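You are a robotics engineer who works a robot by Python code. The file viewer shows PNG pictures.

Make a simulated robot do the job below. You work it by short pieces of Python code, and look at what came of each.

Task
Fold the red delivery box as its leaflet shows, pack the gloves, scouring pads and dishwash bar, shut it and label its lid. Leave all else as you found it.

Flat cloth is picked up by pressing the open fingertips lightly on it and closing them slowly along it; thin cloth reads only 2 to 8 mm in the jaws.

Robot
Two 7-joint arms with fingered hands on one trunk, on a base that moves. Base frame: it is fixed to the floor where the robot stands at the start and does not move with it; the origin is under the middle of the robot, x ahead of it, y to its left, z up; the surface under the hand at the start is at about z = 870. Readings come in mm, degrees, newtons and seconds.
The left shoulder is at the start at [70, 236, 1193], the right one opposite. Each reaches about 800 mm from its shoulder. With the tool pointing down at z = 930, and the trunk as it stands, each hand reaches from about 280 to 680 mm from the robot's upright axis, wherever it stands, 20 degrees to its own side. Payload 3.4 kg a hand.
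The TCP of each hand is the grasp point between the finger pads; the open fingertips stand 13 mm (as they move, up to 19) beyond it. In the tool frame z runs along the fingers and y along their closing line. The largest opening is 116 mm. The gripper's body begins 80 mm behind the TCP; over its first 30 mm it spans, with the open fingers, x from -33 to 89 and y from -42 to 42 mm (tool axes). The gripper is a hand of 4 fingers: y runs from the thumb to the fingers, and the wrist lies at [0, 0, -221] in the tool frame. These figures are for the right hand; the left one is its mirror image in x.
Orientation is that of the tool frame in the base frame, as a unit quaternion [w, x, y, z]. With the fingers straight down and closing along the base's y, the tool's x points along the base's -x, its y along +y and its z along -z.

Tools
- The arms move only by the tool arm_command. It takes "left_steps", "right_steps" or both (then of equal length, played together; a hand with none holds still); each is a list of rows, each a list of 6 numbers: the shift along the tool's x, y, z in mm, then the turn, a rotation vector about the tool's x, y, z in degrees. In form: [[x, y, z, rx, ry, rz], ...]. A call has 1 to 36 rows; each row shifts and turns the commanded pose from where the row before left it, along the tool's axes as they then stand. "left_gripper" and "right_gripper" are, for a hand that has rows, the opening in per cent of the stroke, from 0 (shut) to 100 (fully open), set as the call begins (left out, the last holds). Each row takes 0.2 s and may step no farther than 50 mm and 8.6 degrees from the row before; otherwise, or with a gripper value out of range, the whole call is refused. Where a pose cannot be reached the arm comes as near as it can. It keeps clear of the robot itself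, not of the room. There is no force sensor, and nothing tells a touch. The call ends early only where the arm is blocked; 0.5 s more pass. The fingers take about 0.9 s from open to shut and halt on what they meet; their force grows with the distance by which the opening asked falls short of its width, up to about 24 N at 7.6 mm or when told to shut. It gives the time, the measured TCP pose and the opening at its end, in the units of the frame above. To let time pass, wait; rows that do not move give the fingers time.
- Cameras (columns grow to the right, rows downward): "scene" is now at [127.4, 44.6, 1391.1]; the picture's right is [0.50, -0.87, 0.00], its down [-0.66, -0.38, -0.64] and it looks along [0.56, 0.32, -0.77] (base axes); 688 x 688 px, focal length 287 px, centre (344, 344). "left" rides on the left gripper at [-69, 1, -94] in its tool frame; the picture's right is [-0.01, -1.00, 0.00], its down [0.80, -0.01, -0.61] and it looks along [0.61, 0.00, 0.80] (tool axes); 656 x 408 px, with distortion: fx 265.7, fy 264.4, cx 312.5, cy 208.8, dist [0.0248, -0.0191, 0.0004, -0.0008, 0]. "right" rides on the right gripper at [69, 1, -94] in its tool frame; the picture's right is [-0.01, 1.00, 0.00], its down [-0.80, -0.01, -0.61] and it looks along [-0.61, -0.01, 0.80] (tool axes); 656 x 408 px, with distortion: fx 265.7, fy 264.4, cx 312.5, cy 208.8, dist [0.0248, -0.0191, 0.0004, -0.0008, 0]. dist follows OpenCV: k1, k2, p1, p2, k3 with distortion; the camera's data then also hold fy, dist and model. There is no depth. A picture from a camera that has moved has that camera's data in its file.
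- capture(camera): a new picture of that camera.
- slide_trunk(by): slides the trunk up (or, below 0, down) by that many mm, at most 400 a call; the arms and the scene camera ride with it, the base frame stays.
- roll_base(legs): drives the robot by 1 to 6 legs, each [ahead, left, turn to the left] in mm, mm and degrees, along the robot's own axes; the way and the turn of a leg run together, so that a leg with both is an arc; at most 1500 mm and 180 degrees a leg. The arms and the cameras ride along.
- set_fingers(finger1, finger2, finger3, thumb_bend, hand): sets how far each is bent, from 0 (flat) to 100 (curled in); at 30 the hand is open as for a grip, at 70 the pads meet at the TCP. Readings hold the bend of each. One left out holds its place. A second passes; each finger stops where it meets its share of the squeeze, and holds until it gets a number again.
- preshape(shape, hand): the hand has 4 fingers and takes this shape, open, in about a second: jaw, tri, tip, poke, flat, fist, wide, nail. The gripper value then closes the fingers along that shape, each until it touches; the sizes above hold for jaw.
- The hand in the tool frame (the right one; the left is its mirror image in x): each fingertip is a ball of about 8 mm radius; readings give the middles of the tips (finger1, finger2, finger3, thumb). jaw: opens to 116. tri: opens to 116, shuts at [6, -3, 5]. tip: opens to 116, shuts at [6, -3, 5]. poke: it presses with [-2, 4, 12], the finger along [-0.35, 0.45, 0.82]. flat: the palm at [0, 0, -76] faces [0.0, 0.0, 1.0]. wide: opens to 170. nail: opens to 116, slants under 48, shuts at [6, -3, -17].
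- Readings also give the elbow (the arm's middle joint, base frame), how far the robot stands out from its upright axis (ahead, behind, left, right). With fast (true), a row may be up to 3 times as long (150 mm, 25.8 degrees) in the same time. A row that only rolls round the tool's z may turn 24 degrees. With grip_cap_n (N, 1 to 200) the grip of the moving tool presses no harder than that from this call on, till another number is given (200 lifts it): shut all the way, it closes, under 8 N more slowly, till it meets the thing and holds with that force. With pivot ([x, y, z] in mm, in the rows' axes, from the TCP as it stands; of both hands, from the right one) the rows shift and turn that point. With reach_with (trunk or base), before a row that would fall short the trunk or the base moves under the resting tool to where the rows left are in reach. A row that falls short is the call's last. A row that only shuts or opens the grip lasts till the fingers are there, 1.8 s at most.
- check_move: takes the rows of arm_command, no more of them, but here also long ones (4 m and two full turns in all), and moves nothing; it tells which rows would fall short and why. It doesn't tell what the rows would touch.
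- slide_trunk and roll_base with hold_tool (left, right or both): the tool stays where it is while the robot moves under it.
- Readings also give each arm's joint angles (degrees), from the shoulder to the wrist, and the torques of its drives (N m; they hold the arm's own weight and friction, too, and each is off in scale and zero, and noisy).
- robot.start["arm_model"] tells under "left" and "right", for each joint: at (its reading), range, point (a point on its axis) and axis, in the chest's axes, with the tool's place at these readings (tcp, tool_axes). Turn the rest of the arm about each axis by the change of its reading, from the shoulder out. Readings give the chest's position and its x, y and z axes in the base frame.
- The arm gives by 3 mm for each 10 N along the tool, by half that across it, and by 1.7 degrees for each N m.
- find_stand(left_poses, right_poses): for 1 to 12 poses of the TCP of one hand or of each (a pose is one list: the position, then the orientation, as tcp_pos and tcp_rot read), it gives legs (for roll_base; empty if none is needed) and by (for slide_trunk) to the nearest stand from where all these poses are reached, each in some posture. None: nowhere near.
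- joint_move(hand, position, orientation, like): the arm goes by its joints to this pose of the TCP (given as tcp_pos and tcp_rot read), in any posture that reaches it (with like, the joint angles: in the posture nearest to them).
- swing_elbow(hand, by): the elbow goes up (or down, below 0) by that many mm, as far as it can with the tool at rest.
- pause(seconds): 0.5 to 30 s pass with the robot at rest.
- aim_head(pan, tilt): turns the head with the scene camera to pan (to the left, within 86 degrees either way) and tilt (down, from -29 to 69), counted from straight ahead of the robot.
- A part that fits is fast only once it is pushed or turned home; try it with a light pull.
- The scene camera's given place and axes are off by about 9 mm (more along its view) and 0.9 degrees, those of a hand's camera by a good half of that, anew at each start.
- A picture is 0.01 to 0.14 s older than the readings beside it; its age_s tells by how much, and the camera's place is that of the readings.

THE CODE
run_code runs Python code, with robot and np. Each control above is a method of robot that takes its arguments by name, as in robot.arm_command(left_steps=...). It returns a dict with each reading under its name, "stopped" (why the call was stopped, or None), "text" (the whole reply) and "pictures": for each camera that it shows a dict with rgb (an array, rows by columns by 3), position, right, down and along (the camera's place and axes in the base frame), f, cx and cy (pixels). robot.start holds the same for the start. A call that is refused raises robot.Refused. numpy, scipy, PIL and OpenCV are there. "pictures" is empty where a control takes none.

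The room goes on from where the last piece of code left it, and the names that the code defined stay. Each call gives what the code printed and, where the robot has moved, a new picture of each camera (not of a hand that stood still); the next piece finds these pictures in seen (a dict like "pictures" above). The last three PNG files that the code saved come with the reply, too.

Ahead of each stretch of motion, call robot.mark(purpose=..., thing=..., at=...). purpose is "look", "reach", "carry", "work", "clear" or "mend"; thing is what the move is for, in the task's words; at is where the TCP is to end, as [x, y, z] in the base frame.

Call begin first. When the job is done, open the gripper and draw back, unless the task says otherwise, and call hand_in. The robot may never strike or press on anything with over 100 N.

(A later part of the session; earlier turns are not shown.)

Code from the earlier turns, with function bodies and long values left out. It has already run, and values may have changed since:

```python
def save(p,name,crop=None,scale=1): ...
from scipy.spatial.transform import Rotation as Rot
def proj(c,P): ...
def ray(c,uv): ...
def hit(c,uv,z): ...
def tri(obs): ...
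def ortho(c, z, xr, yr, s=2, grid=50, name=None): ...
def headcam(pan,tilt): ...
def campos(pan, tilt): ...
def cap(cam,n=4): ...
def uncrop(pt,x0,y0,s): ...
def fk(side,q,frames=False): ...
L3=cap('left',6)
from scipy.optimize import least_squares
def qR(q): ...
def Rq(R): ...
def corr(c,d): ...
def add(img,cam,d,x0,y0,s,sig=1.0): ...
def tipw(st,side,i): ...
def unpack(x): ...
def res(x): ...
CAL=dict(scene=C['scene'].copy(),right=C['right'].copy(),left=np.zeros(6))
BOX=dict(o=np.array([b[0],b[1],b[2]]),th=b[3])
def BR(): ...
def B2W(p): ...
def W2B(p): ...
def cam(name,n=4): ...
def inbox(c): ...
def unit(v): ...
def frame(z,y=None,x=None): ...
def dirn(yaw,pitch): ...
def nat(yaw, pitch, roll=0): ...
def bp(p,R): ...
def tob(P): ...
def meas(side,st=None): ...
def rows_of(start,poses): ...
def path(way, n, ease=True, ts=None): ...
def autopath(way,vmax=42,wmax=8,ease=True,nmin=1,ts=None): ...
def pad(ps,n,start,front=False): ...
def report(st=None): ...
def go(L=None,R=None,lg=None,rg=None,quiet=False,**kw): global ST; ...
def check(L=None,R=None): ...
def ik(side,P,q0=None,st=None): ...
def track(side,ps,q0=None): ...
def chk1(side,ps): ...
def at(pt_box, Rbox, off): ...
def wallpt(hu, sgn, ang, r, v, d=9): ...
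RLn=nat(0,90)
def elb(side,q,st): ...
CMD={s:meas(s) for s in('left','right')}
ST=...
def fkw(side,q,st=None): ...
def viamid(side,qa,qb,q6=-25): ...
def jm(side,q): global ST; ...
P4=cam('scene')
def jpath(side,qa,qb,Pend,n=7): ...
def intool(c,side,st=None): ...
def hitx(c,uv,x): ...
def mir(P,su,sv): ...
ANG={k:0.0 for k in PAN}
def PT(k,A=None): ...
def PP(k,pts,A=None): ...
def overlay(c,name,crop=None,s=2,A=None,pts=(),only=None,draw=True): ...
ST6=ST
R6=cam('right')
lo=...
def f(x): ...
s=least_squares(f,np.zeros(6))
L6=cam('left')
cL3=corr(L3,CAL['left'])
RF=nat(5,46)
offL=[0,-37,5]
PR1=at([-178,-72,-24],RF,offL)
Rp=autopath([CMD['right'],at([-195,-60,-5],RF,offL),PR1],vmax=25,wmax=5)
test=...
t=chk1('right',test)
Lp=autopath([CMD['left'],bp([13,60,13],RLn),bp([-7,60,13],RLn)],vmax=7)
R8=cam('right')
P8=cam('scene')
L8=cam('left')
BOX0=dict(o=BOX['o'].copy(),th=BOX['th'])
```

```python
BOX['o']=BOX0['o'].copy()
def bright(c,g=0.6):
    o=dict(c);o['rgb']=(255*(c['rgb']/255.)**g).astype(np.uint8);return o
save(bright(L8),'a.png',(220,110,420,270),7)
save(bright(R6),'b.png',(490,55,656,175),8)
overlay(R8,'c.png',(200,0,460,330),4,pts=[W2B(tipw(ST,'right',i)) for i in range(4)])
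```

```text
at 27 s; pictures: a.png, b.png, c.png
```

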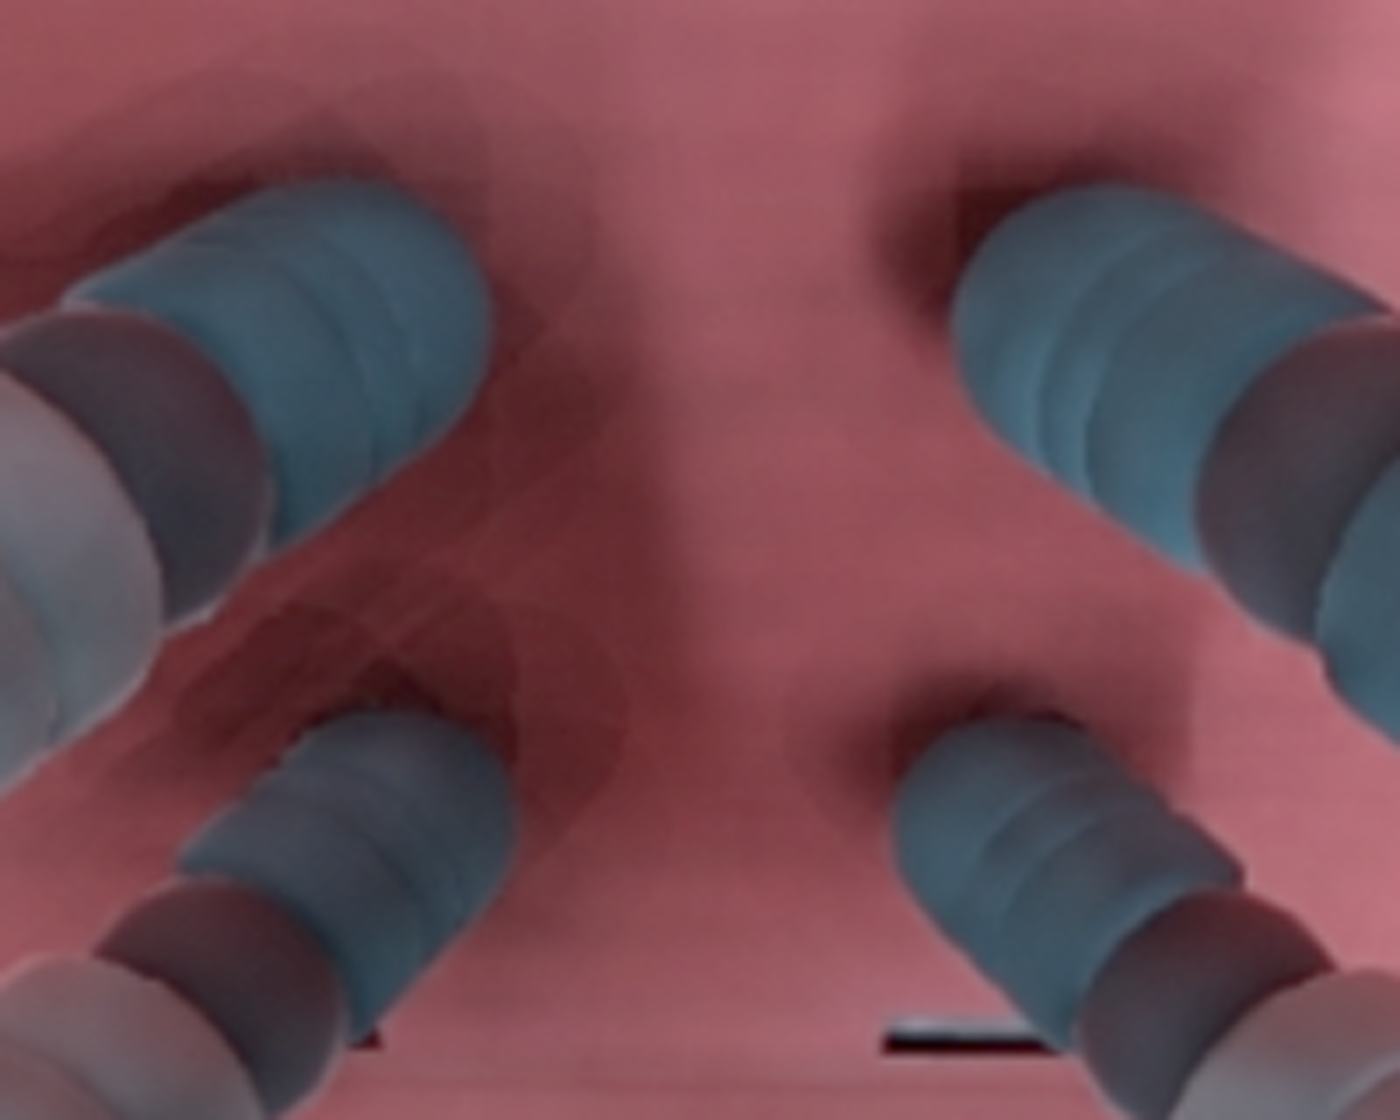

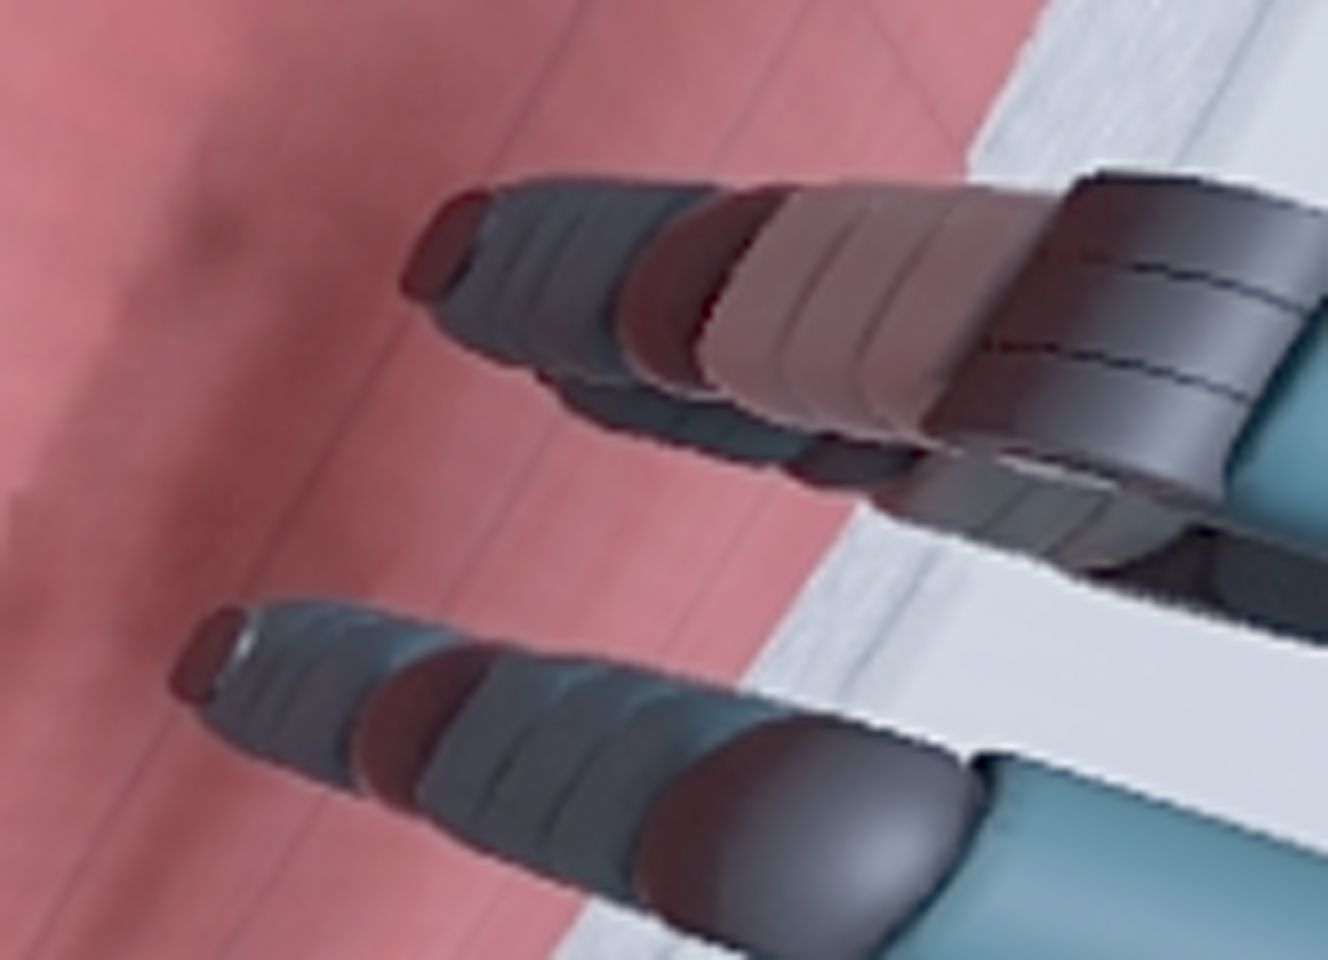

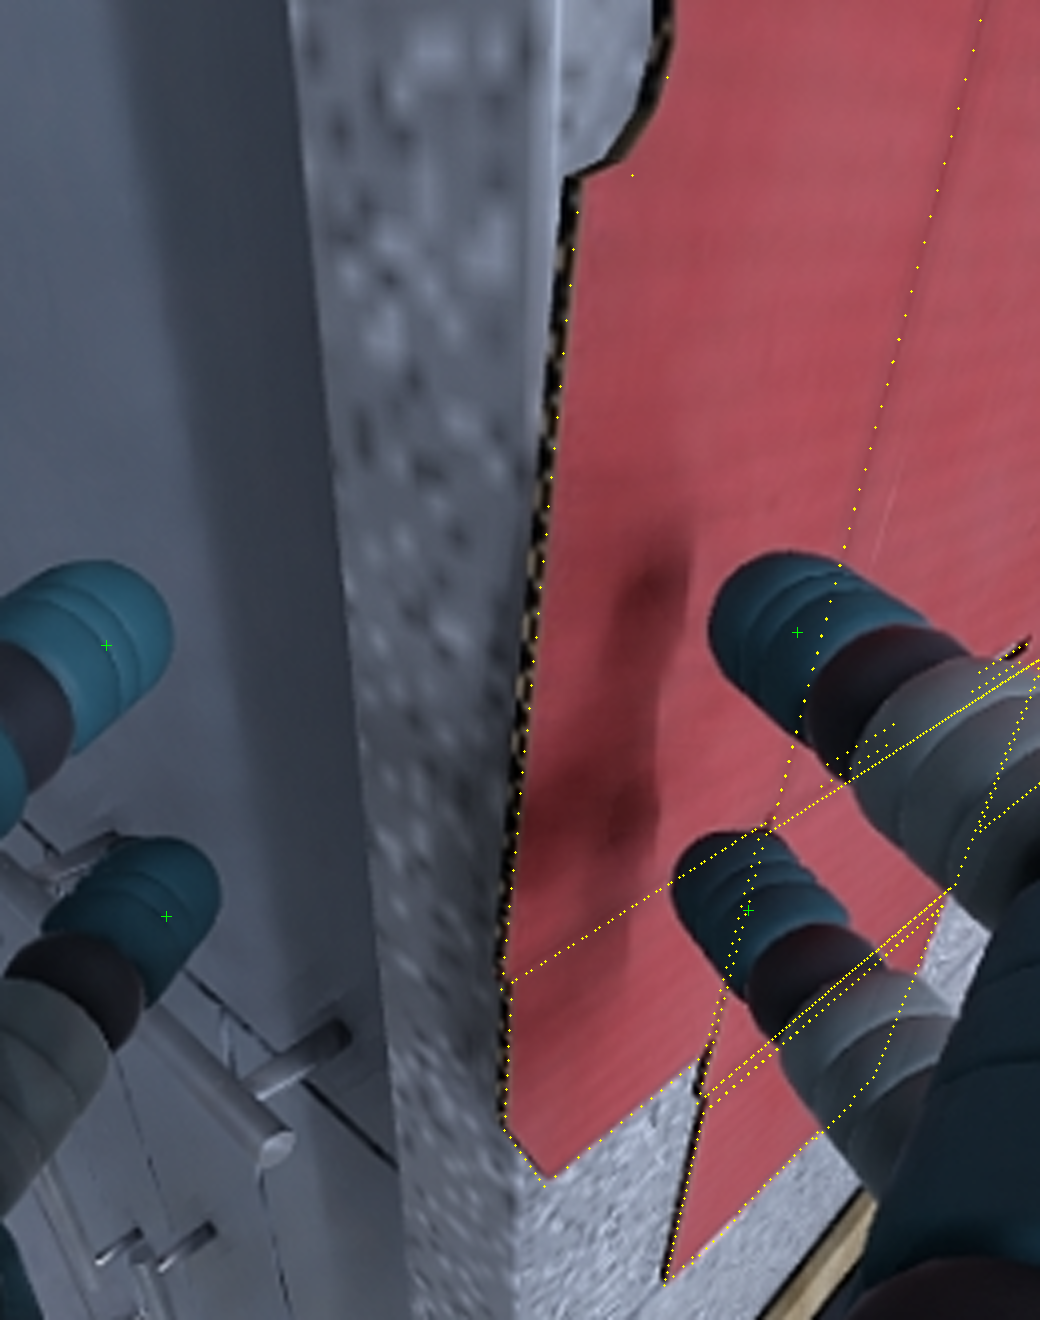

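```python
def line3(c1,a1,b1,c2,a2,b2,vs):
    n1=np.cross(ray(c1,a1),ray(c1,b1));n2=np.cross(ray(c2,a2),ray(c2,b2));out=[]
    for v in vs:
        n3=BR()[:,1];out.append(W2B(np.linalg.solve([n1,n2,n3],[n1@c1['position'],n2@c2['position'],n3@B2W([0,v,0])])))
    return np.array(out)
u8=lambda p:uncrop(p,200,0,4);u6=lambda p:uncrop(p,0,0,2.4)
print(line3(R8,u8((288,0)),u8((405,1320)),R6,u6((857,0)),u6((690,870)),[0,-60,-100,-140]))
cP=P4
save(P8,'a.png',(300,410,480,470),8)
save(R6,'b.png',(270,0,440,370),4)
for p_ in [(557,0),(548,200),(515,1300),(522,0),(522,300)]:
    print(p_,[W2B(hit(R8,u8(p_),BOX['o'][2]+z)) for z in(-3,-6)])
for p_ in [(566,178),(581,178)]:
    c=inbox(R8);print(hitx(c,u8(p_),-137.2))
```

```text
[[-124.29    0.    -61.11]
 [-131.92  -60.    -43.66]
 [-137.01 -100.    -32.03]
 [-142.1  -140.    -20.4 ]]
(557, 0) [array([-139.07,    4.73,   -3.  ]), array([-135.76,    5.08,   -6.  ])]
(548, 200) [array([-138.09,  -10.26,   -3.  ]), array([-134.74,  -10.48,   -6.  ])]
(515, 1300) [array([-119.59, -210.14,   -3.  ]), array([-115.55, -217.9 ,   -6.  ])]
(522, 0) [array([-143.47,    4.36,   -3.  ]), array([-140.33,    4.69,   -6.  ])]
(522, 300) [array([-140.68,  -18.71,   -3.  ]), array([-137.44,  -19.25,   -6.  ])]
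[-137.2    -8.39   -1.76]
[-137.2    -8.28    0.09]
at 27 s; pictures: a.png, b.png
```

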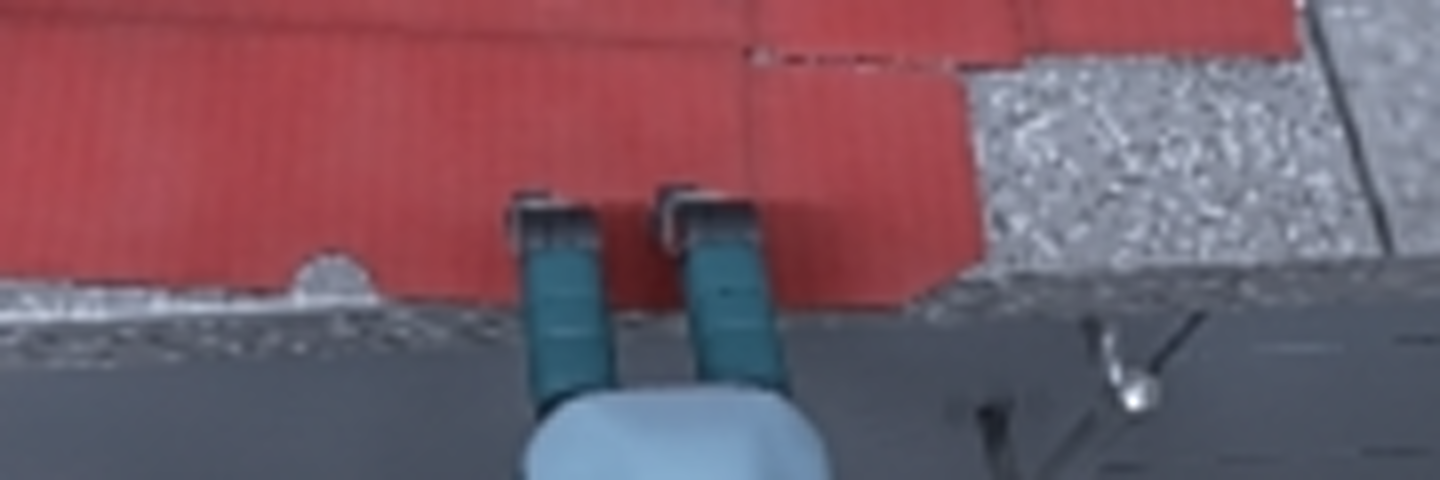

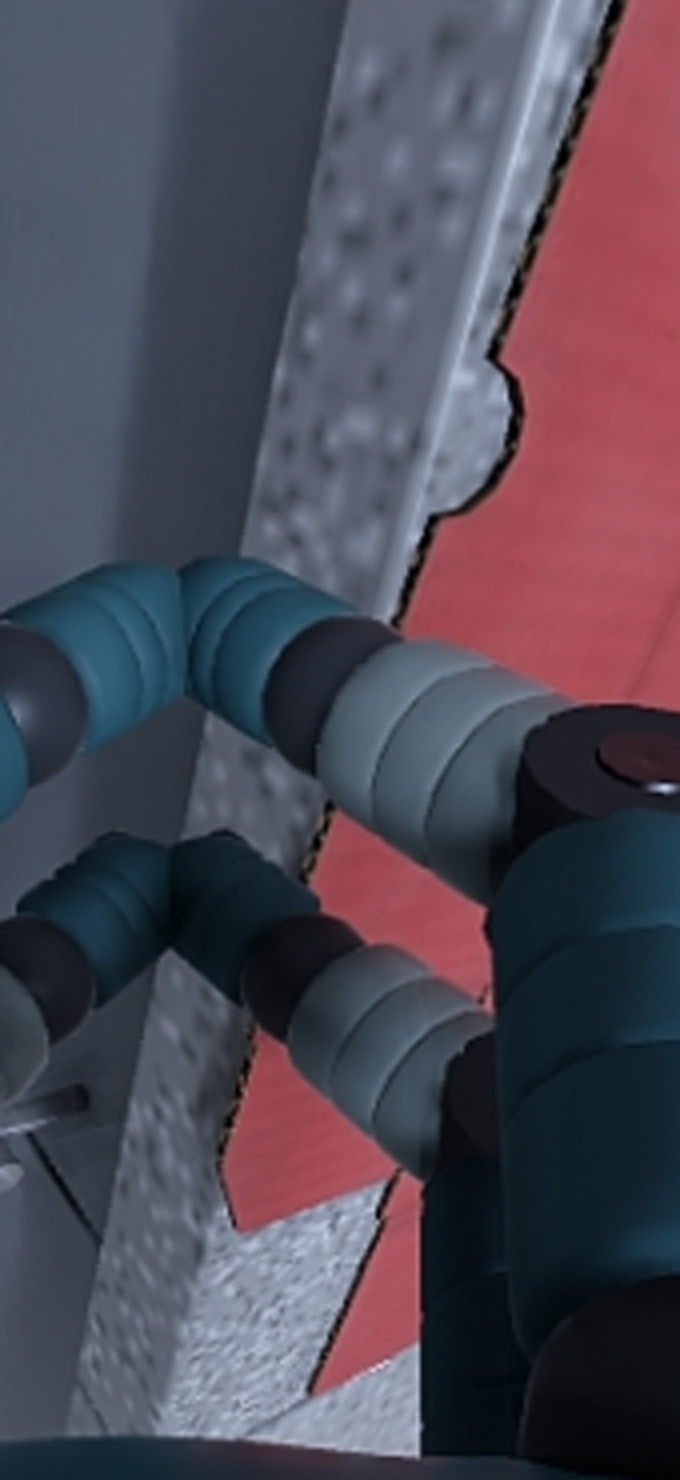

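```python
RF=nat(8,46);off3=[-19.5,-37,5]
A0=at([-140.5,-101,-17],RF,off3)
Rp=autopath([CMD['right'],at([-150,-100,-21],RF,off3),A0],vmax=12,wmax=4)
Lp=autopath([CMD['left'],bp([2,60,20],RLn),bp([30,58,20],RLn),bp([33,58,13.5],RLn)],vmax=14)
robot.mark(purpose="reach",thing="red delivery box (front wall's edge)",at=list(map(float,A0[0])))
go(L=Lp,R=Rp)
way=[A0,at([-140,-101,0],RF,off3),at([-137,-101,11],RF,off3)]+[at(wallpt(-63.7,-1,a,r_,-101+(a-25)*0.12,10),RF,off3) for a,r_ in((28,65),(45,62),(60,60),(75,58),(90,58),(102,58),(112,58))]
Rp=autopath(way,vmax=12);t=chk1('right',Rp);print(len(Rp),t)
robot.mark(purpose="work",thing="red delivery box (fold the front wall up)",at=list(map(float,Rp[-1][0])))
go(R=Rp)
ANG['front']=112
R9=cam('right');P9=cam('scene');L9=cam('left')
overlay(R9,'a.png',s=2);overlay(P9,'b.png',(200,270,490,470),5)
```

```text
t 30.1 stopped None
left tcp(box) [32.51 55.73 16.6 ] err(box) [-0.49 -2.27  3.1 ] rot err [-0.16 -0.02 -0.11] w 26.3 jaw [62.0, 62.0, 61.0, 61.0]
   tips tool [[-18.6, 20.2, 4.6], [18.6, 19.5, 4.8], [19.3, -20.6, 4.2], [-20.6, -20.9, 5.1]]
   tips box [[52.7, 37.1, 12.1], [52.0, 74.3, 11.8], [12.0, 75.1, 12.3], [11.6, 35.2, 11.6]]
   q [43.9, 6.4, -48.5, 72.9, 35.6, -99.8, 41.5] tau [9.78, -1.45, 2.46, 3.39, 0.07, 0.05, 0.02]
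right tcp(box) [-119.29  -78.79   10.6 ] err(box) [ 1.01 -0.32 -1.7 ] rot err [-0.   -0.07 -0.23] w 57.9 jaw [50.0, 50.0, 50.0, 50.0]
   tips tool [[19.1, 36.9, 5.8], [-19.3, 37.4, 4.8], [-19.8, -37.1, 5.2], [18.9, -36.5, 5.0]]
   tips box [[-91.6, -55.7, 32.1], [-86.7, -93.8, 33.2], [-139.4, -101.5, -18.9], [-144.4, -63.1, -18.4]]
   q [47.0, 40.7, -106.5, 131.6, -8.6, -87.6, 98.2] tau [6.64, 1.81, 4.06, 4.03, -0.56, -0.26, 0.08]
13 every row is in reach
t 33.2 stopped None
left tcp(box) [33.41 58.06 17.5 ] err(box) [0.41 0.06 4.  ] rot err [-0.18  0.14 -0.11] w 25.1 jaw [62.0, 62.0, 64.0, 62.0]
   tips tool [[-18.6, 20.2, 4.6], [19.3, 19.5, 4.9], [19.0, -16.9, 2.6], [-18.3, -17.1, 3.0]]
   tips box [[53.6, 39.4, 12.9], [52.9, 77.3, 12.5], [16.5, 77.1, 14.9], [16.3, 39.8, 14.6]]
   q [44.1, 6.3, -48.4, 72.8, 35.7, -99.8, 41.4] tau [7.43, -1.7, 1.93, 3.08, 0.51, -0.17, -0.02]
right tcp(box) [-33.16 -69.58  87.4 ] err(box) [-2.12 -1.55  0.58] rot err [-0.25  0.17  0.04] w 47.2 jaw [56.0, 56.0, 53.0, 52.0]
   tips tool [[19.1, 28.3, 4.7], [-19.2, 27.1, 4.4], [-18.9, -32.7, 4.6], [17.5, -33.8, 4.6]]
   tips box [[-12.4, -47.3, 103.5], [-8.1, -85.4, 103.1], [-50.7, -91.3, 61.5], [-56.6, -55.3, 60.6]]
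   q [58.7, 40.9, -93.2, 130.4, 12.6, -85.2, 87.8] tau [10.54, -0.23, 7.64, 2.8, -1.35, 0.45, 0.17]
at 33 s; pictures: scene, right, left, a.png, b.png
```

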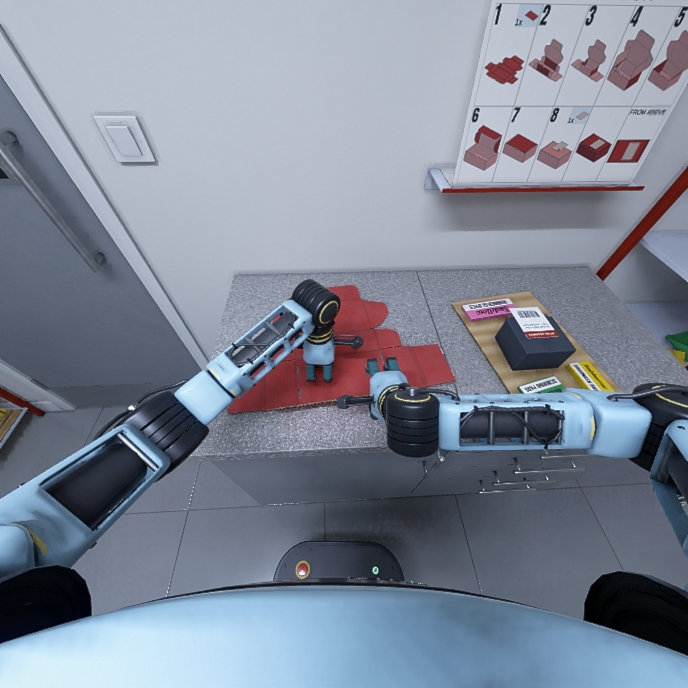

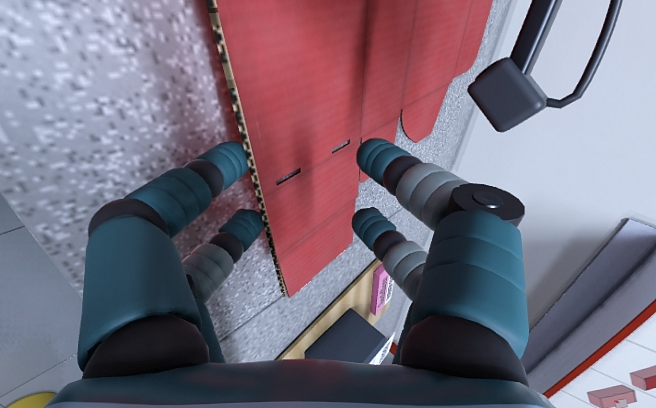

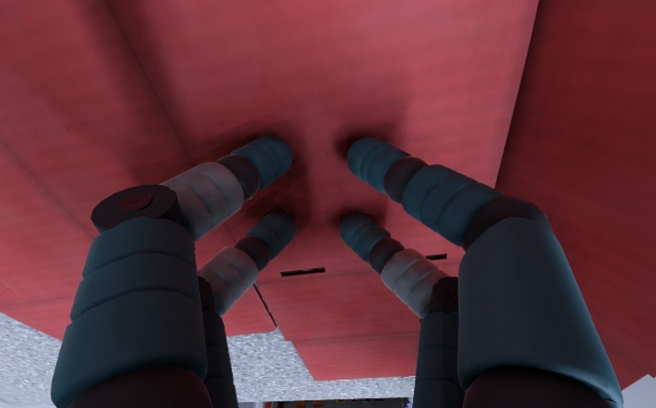

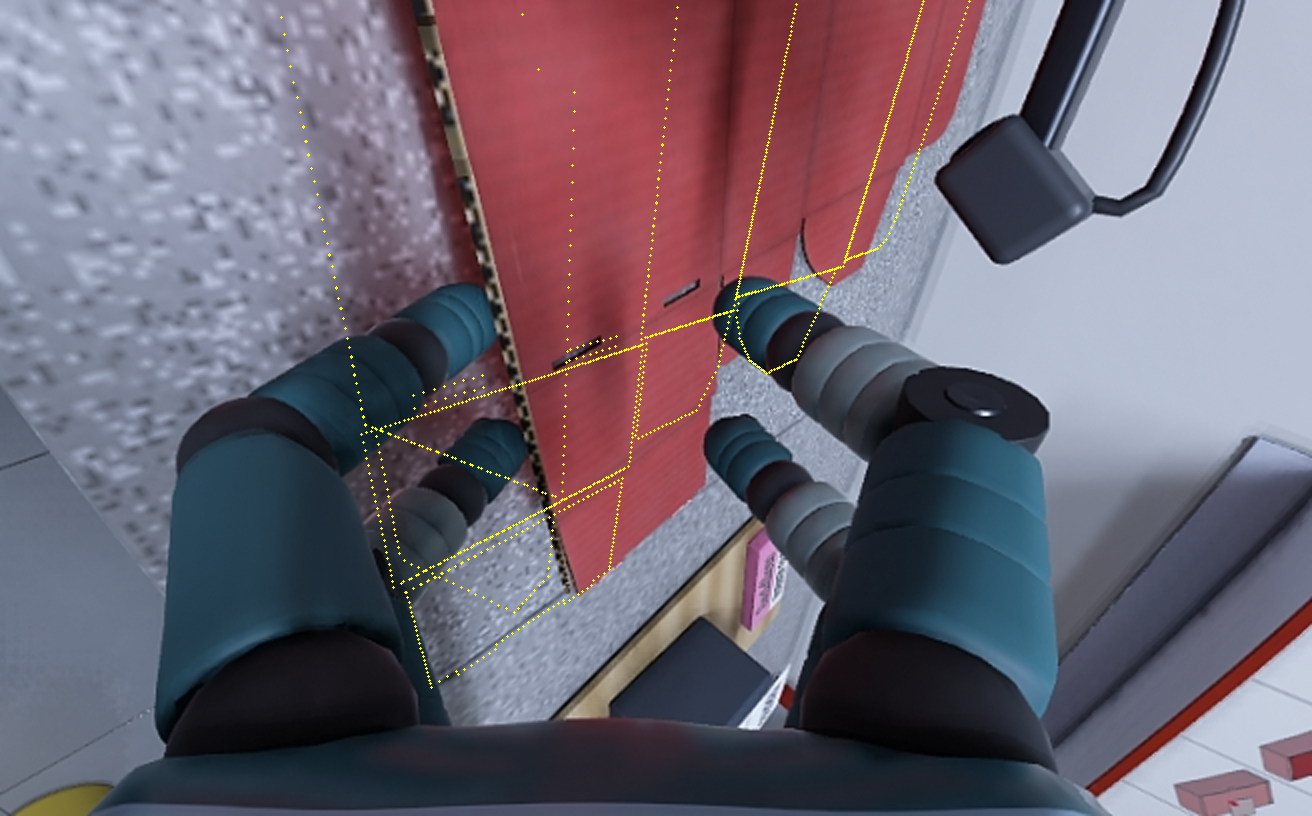

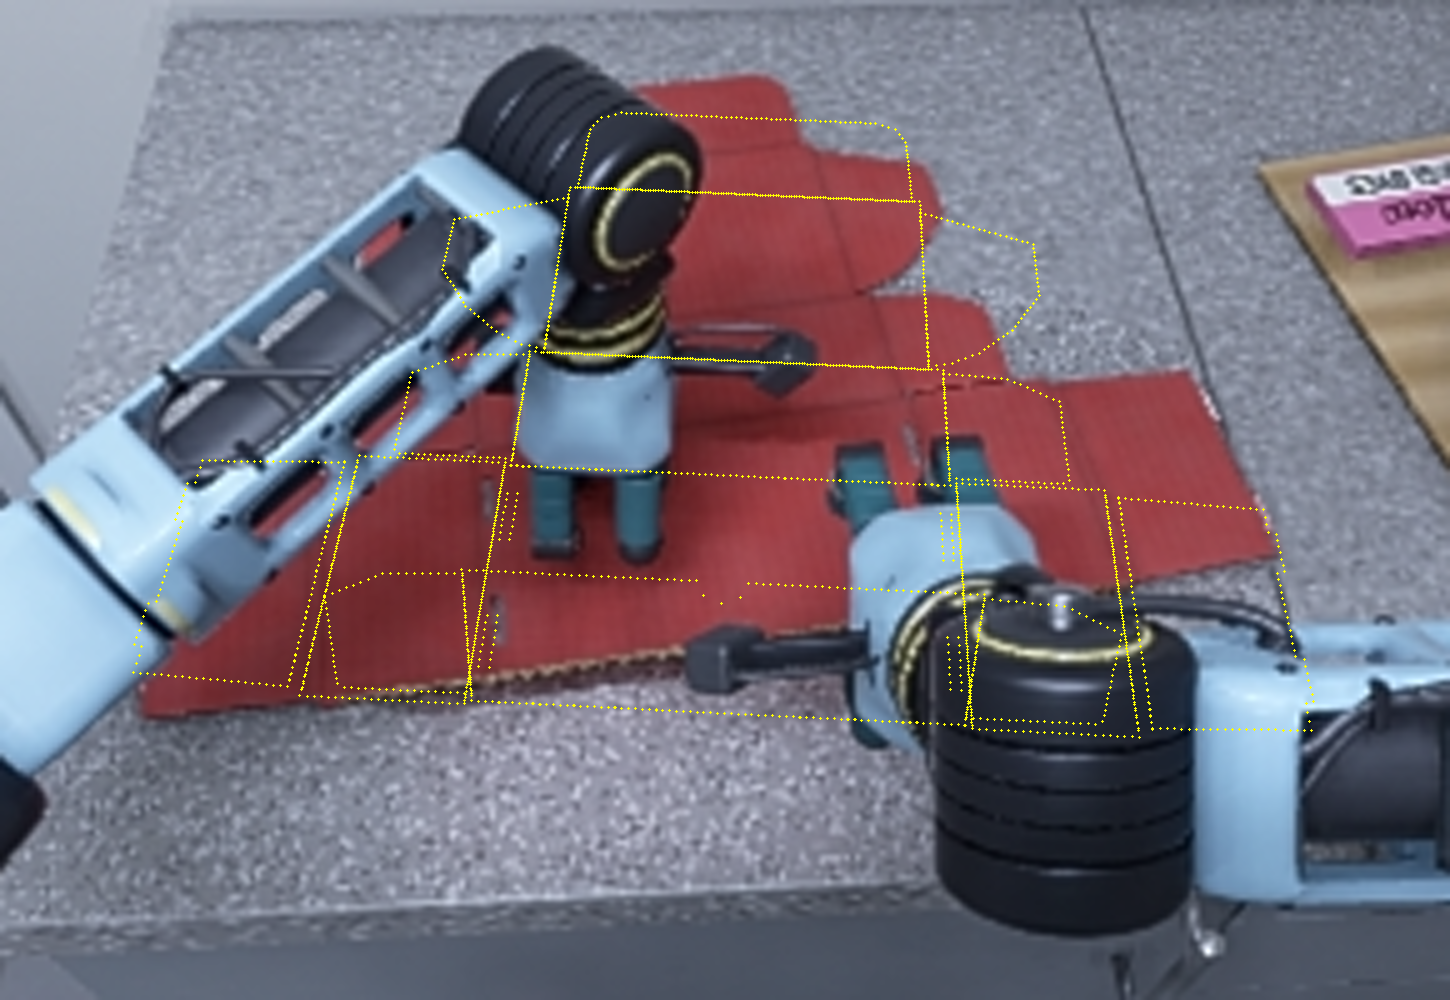

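```python
def fit(pts=(),lines=(),free=(),pose=True,zfree=False,apply=True):
    # pts: (cam, panel, (u,v[,z]) flat, pixel); lines: (cam, panel, (u,v),(u,v), pixel on that edge)
    o0=BOX['o'].copy();t0=BOX['th'];A0=dict(ANG)
    def un(x):
        A=dict(A0)
        for i,k in enumerate(free):A[k]=x[4+i]
        return o0+x[:3],Rot.from_euler('z',t0+x[3],degrees=True).as_matrix(),A
    def f(x):
        o,R,A=un(x);r=[]
        for c,k,X,uv in pts: r+=list(proj(c,o+R@PP(k,X,A))-uv)
        for c,k,X,Y,uv in lines:
            a,b_=o+R@PP(k,X,A)-c['position'],o+R@PP(k,Y,A)-c['position'];n=unit(np.cross(a,b_));r.append(c['f']*n@ray(c,uv))
        w=0.01 if pose else 100
        return np.r_[r,x[0]*w,x[1]*w,x[2]*(0.05 if zfree else 100),x[3]*w,[(x[4+i]-A0[k])*0.003 for i,k in enumerate(free)]]
    s=least_squares(f,np.r_[0,0,0,0,[A0[k] for k in free]],loss='soft_l1');o,R,A=un(s.x)
    print('shift(box)',s.x[:3]@BR(),'turn',round(s.x[3],2),{k:round(A[k],1) for k in free});print(' res',s.fun[:-4-len(free)].round(1))
    if apply: BOX['o']=o;BOX['th']=t0+s.x[3];ANG.update(A);print(BOX)
uP=lambda p:uncrop(p,200,270,5);u2=lambda p:uncrop(p,0,0,2)
ANG['front']=70
fit([(P9,'inR',(58,-264.4),uP((1190,370))),(P9,'inR',(-58,-264.4),uP((1279,555))),(P9,'inL',(-58,264.4),uP((143,716))),(P9,'lid',(139,-103),uP((873,294))),
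 (R9,'bottom',(-47,-107),u2((556,364))),(R9,'bottom',(-20.6,-107),u2((601,341))),(R9,'bottom',(20.6,-107),u2((666,301))),(R9,'bottom',(47,-107),u2((699,285))),
 (L9,'bottom',(47,107),(281,274)),(L9,'bottom',(20.6,107),(325,270)),(L9,'bottom',(-47,107),(447,256)),(L9,'inL',(58,264.4),(313,380))],
 [(R9,'front',(-137.2,0),(-137.2,-110),u2((440,30))),(R9,'front',(-137.2,0),(-137.2,-110),u2((500,290))),(P9,'front',(-137.2,0),(-137.2,-110),uP((560,666)))],free=['front'])
overlay(R9,'a.png',s=2);overlay(P9,'b.png',(200,270,490,470),5);overlay(L9,'c.png',s=2);report()
```

```text
shift(box) [33.35  6.17  0.  ] turn 12.11 {'front': np.float64(64.9)}
 res [-0.7 -0.3 -1.2 -0.1  0.5  0.1 -3.1 -0.8 -3.7 -0.2 -2.  -1.7 -1.9  0.6 -0.  -1.3  0.1 -0.1 -0.6 -1.8 -2.7 -3.3  1.3 -0.5 -0.6  0.5  0.7]
{'o': array([591.96, 327.77, 869.8 ]), 'th': np.float64(-3.629274208198451)}
t 33.2 stopped None
left tcp(box) [10.95 50.73 17.5 ] err(box) [ 0.42 -0.03  4.  ] rot err [-0.15  0.17 -0.11] w 25.1 jaw [62.0, 62.0, 64.0, 62.0]
   tips tool [[-18.6, 20.2, 4.6], [19.3, 19.5, 4.9], [19.0, -16.9, 2.6], [-18.3, -17.1, 3.0]]
   tips box [[26.7, 28.3, 12.9], [34.1, 65.4, 12.5], [-1.6, 72.9, 14.9], [-9.6, 36.5, 14.6]]
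   q [44.1, 6.3, -48.4, 72.8, 35.7, -99.8, 41.4] tau [7.43, -1.7, 1.93, 3.08, 0.51, -0.17, -0.02]
right tcp(box) [-80.92 -60.11  87.4 ] err(box) [-2.39 -1.07  0.58] rot err [-0.21  0.22  0.04] w 47.2 jaw [56.0, 56.0, 53.0, 52.0]
   tips tool [[19.1, 28.3, 4.7], [-19.2, 27.1, 4.4], [-18.9, -32.7, 4.6], [17.5, -33.8, 4.6]]
   tips box [[-55.9, -42.7, 103.5], [-59.7, -80.8, 103.1], [-102.6, -77.6, 61.5], [-100.8, -41.3, 60.6]]
   q [58.7, 40.9, -93.2, 130.4, 12.6, -85.2, 87.8] tau [10.54, -0.23, 7.64, 2.8, -1.35, 0.45, 0.17]
at 33 s; pictures: a.png, b.png, c.png
```

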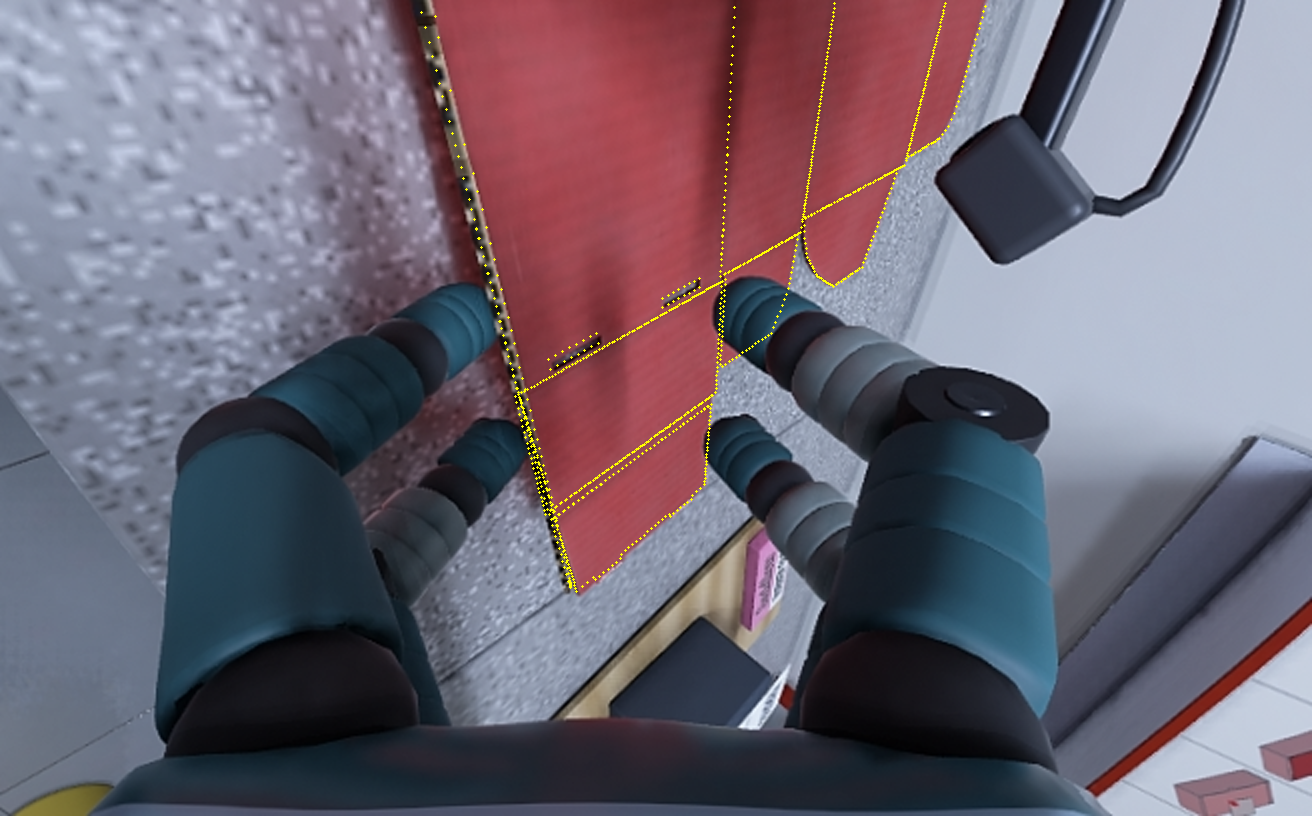

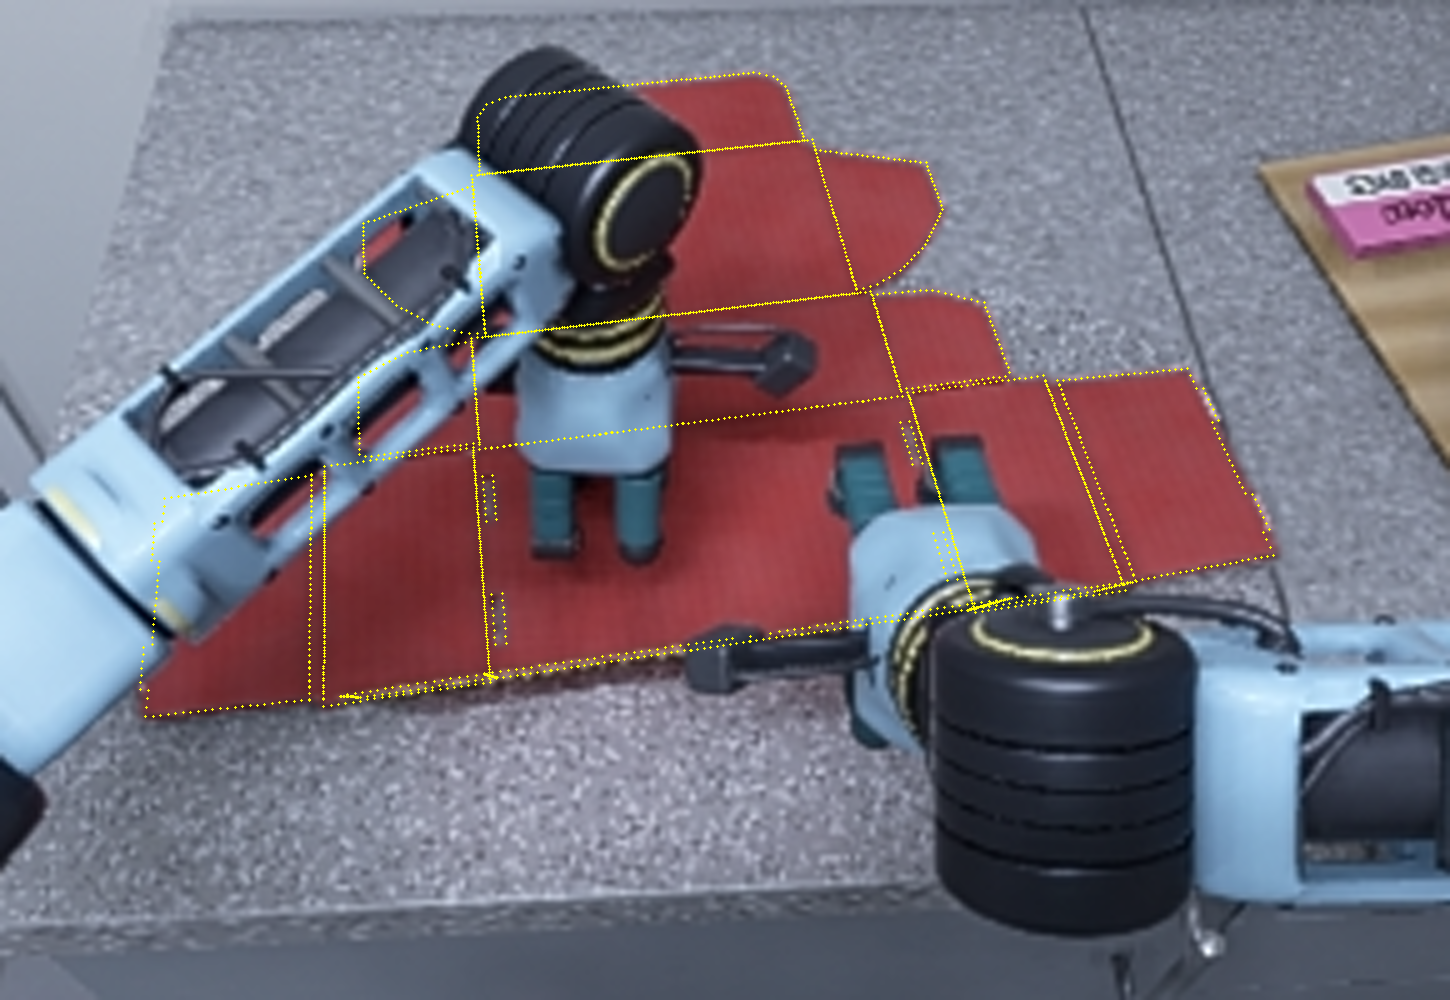

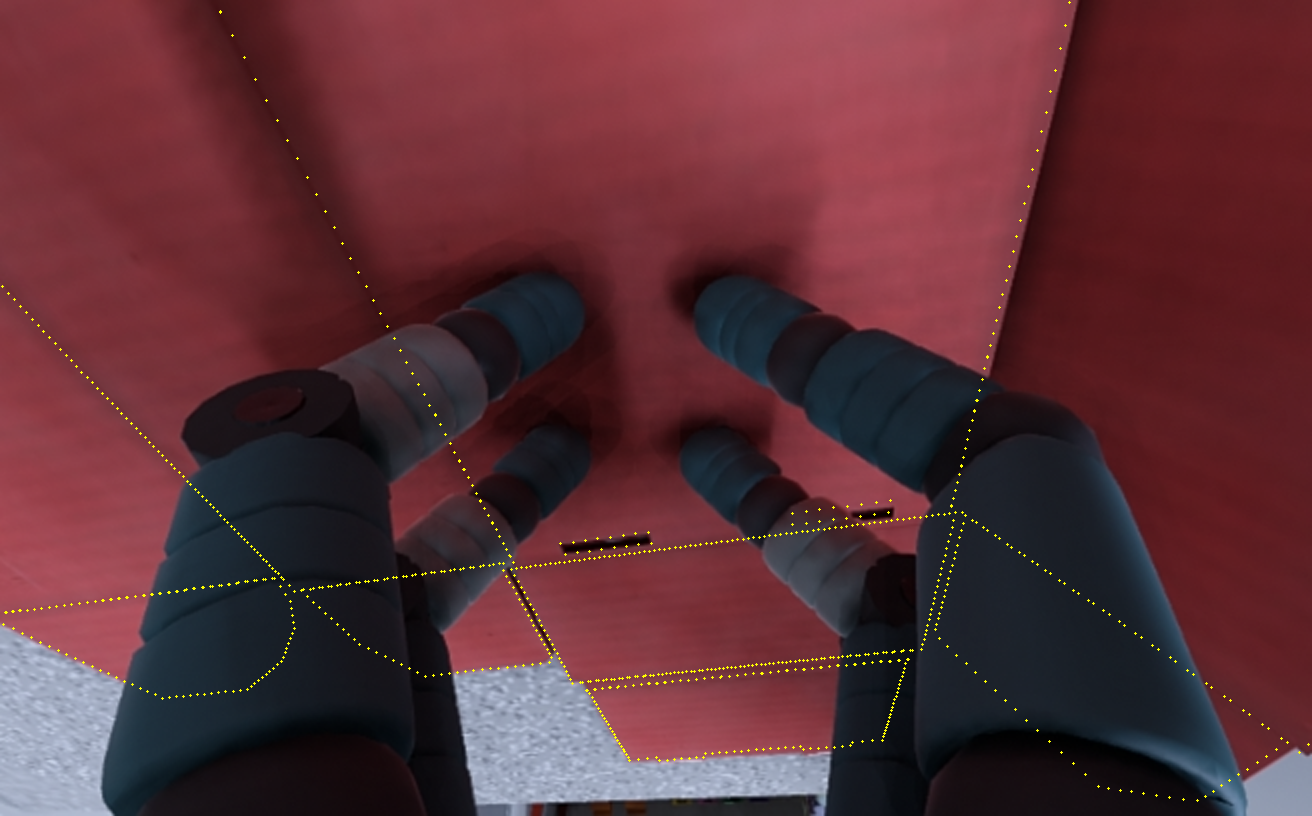

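```python
RF=nat(0,46)
B0=at(wallpt(-63.7,-1,28,64,-92,10),RF,off3)
Rp=autopath([CMD['right'],at(wallpt(-63.7,-1,45,66,-85,10),nat(-2,46),off3),B0],vmax=12)
RLf=frame([0,0,-1],y=[0,1,0])   # camera on the far side
print(tob(CMD['left']))
Lw=[CMD['left'],bp([14,48,34],tob(CMD['left'])[1]),bp([27,20,34],RLf),bp([27,20,22],RLf)]
Lp=autopath(Lw,vmax=20,wmax=8)
print(chk1('left',Lp),chk1('right',Rp))
robot.mark(purpose="mend",thing="red delivery box (hold the bottom with the pads)",at=list(map(float,Lp[-1][0])))
go(R=Rp,rg=50)
R10=cam('right');P10=cam('scene');L10=cam('left')
overlay(R10,'a.png',s=2);overlay(L10,'c.png',s=2)
```

```text
(array([10.53, 50.75, 13.5 ]), array([[ 0.21,  0.98,  0.  ],
       [ 0.98, -0.21, -0.  ],
       [ 0.  ,  0.  , -1.  ]]))
every row is in reach every row is in reach
t 34.9 stopped None
left tcp(box) [10.04 49.17 16.6 ] err(box) [-0.49 -1.59  3.1 ] rot err [-0.07  0.09 -0.11] w 24.8 jaw [63.0, 63.0, 63.0, 61.0]
   tips tool [[-19.0, 19.5, 5.0], [19.1, 18.4, 4.3], [19.4, -18.2, 3.7], [-18.3, -18.4, 4.2]]
   tips box [[25.1, 26.5, 11.6], [32.1, 63.9, 12.2], [-3.6, 72.0, 12.9], [-11.8, 35.2, 12.5]]
   q [44.0, 6.4, -48.5, 73.2, 35.6, -100.0, 41.5] tau [9.45, -1.62, 2.68, 3.02, 0.17, -0.17, 0.03]
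right tcp(box) [-103.64  -71.57   49.6 ] err(box) [-1.88  0.93 -0.91] rot err [ 0.15 -0.12  0.02] w 57.9 jaw [50.0, 50.0, 50.0, 50.0]
   tips tool [[19.2, 37.0, 4.4], [-18.7, 37.4, 4.8], [-18.9, -36.8, 4.3], [18.0, -36.9, 3.5]]
   tips box [[-74.0, -52.4, 72.3], [-73.4, -90.3, 72.1], [-127.1, -90.4, 20.8], [-127.7, -53.5, 21.4]]
   q [56.3, 46.9, -99.1, 131.7, 5.1, -76.8, 88.6] tau [7.42, 2.18, 5.24, 3.36, -0.49, -0.12, 0.08]
at 35 s; pictures: scene, right, a.png, c.png
```

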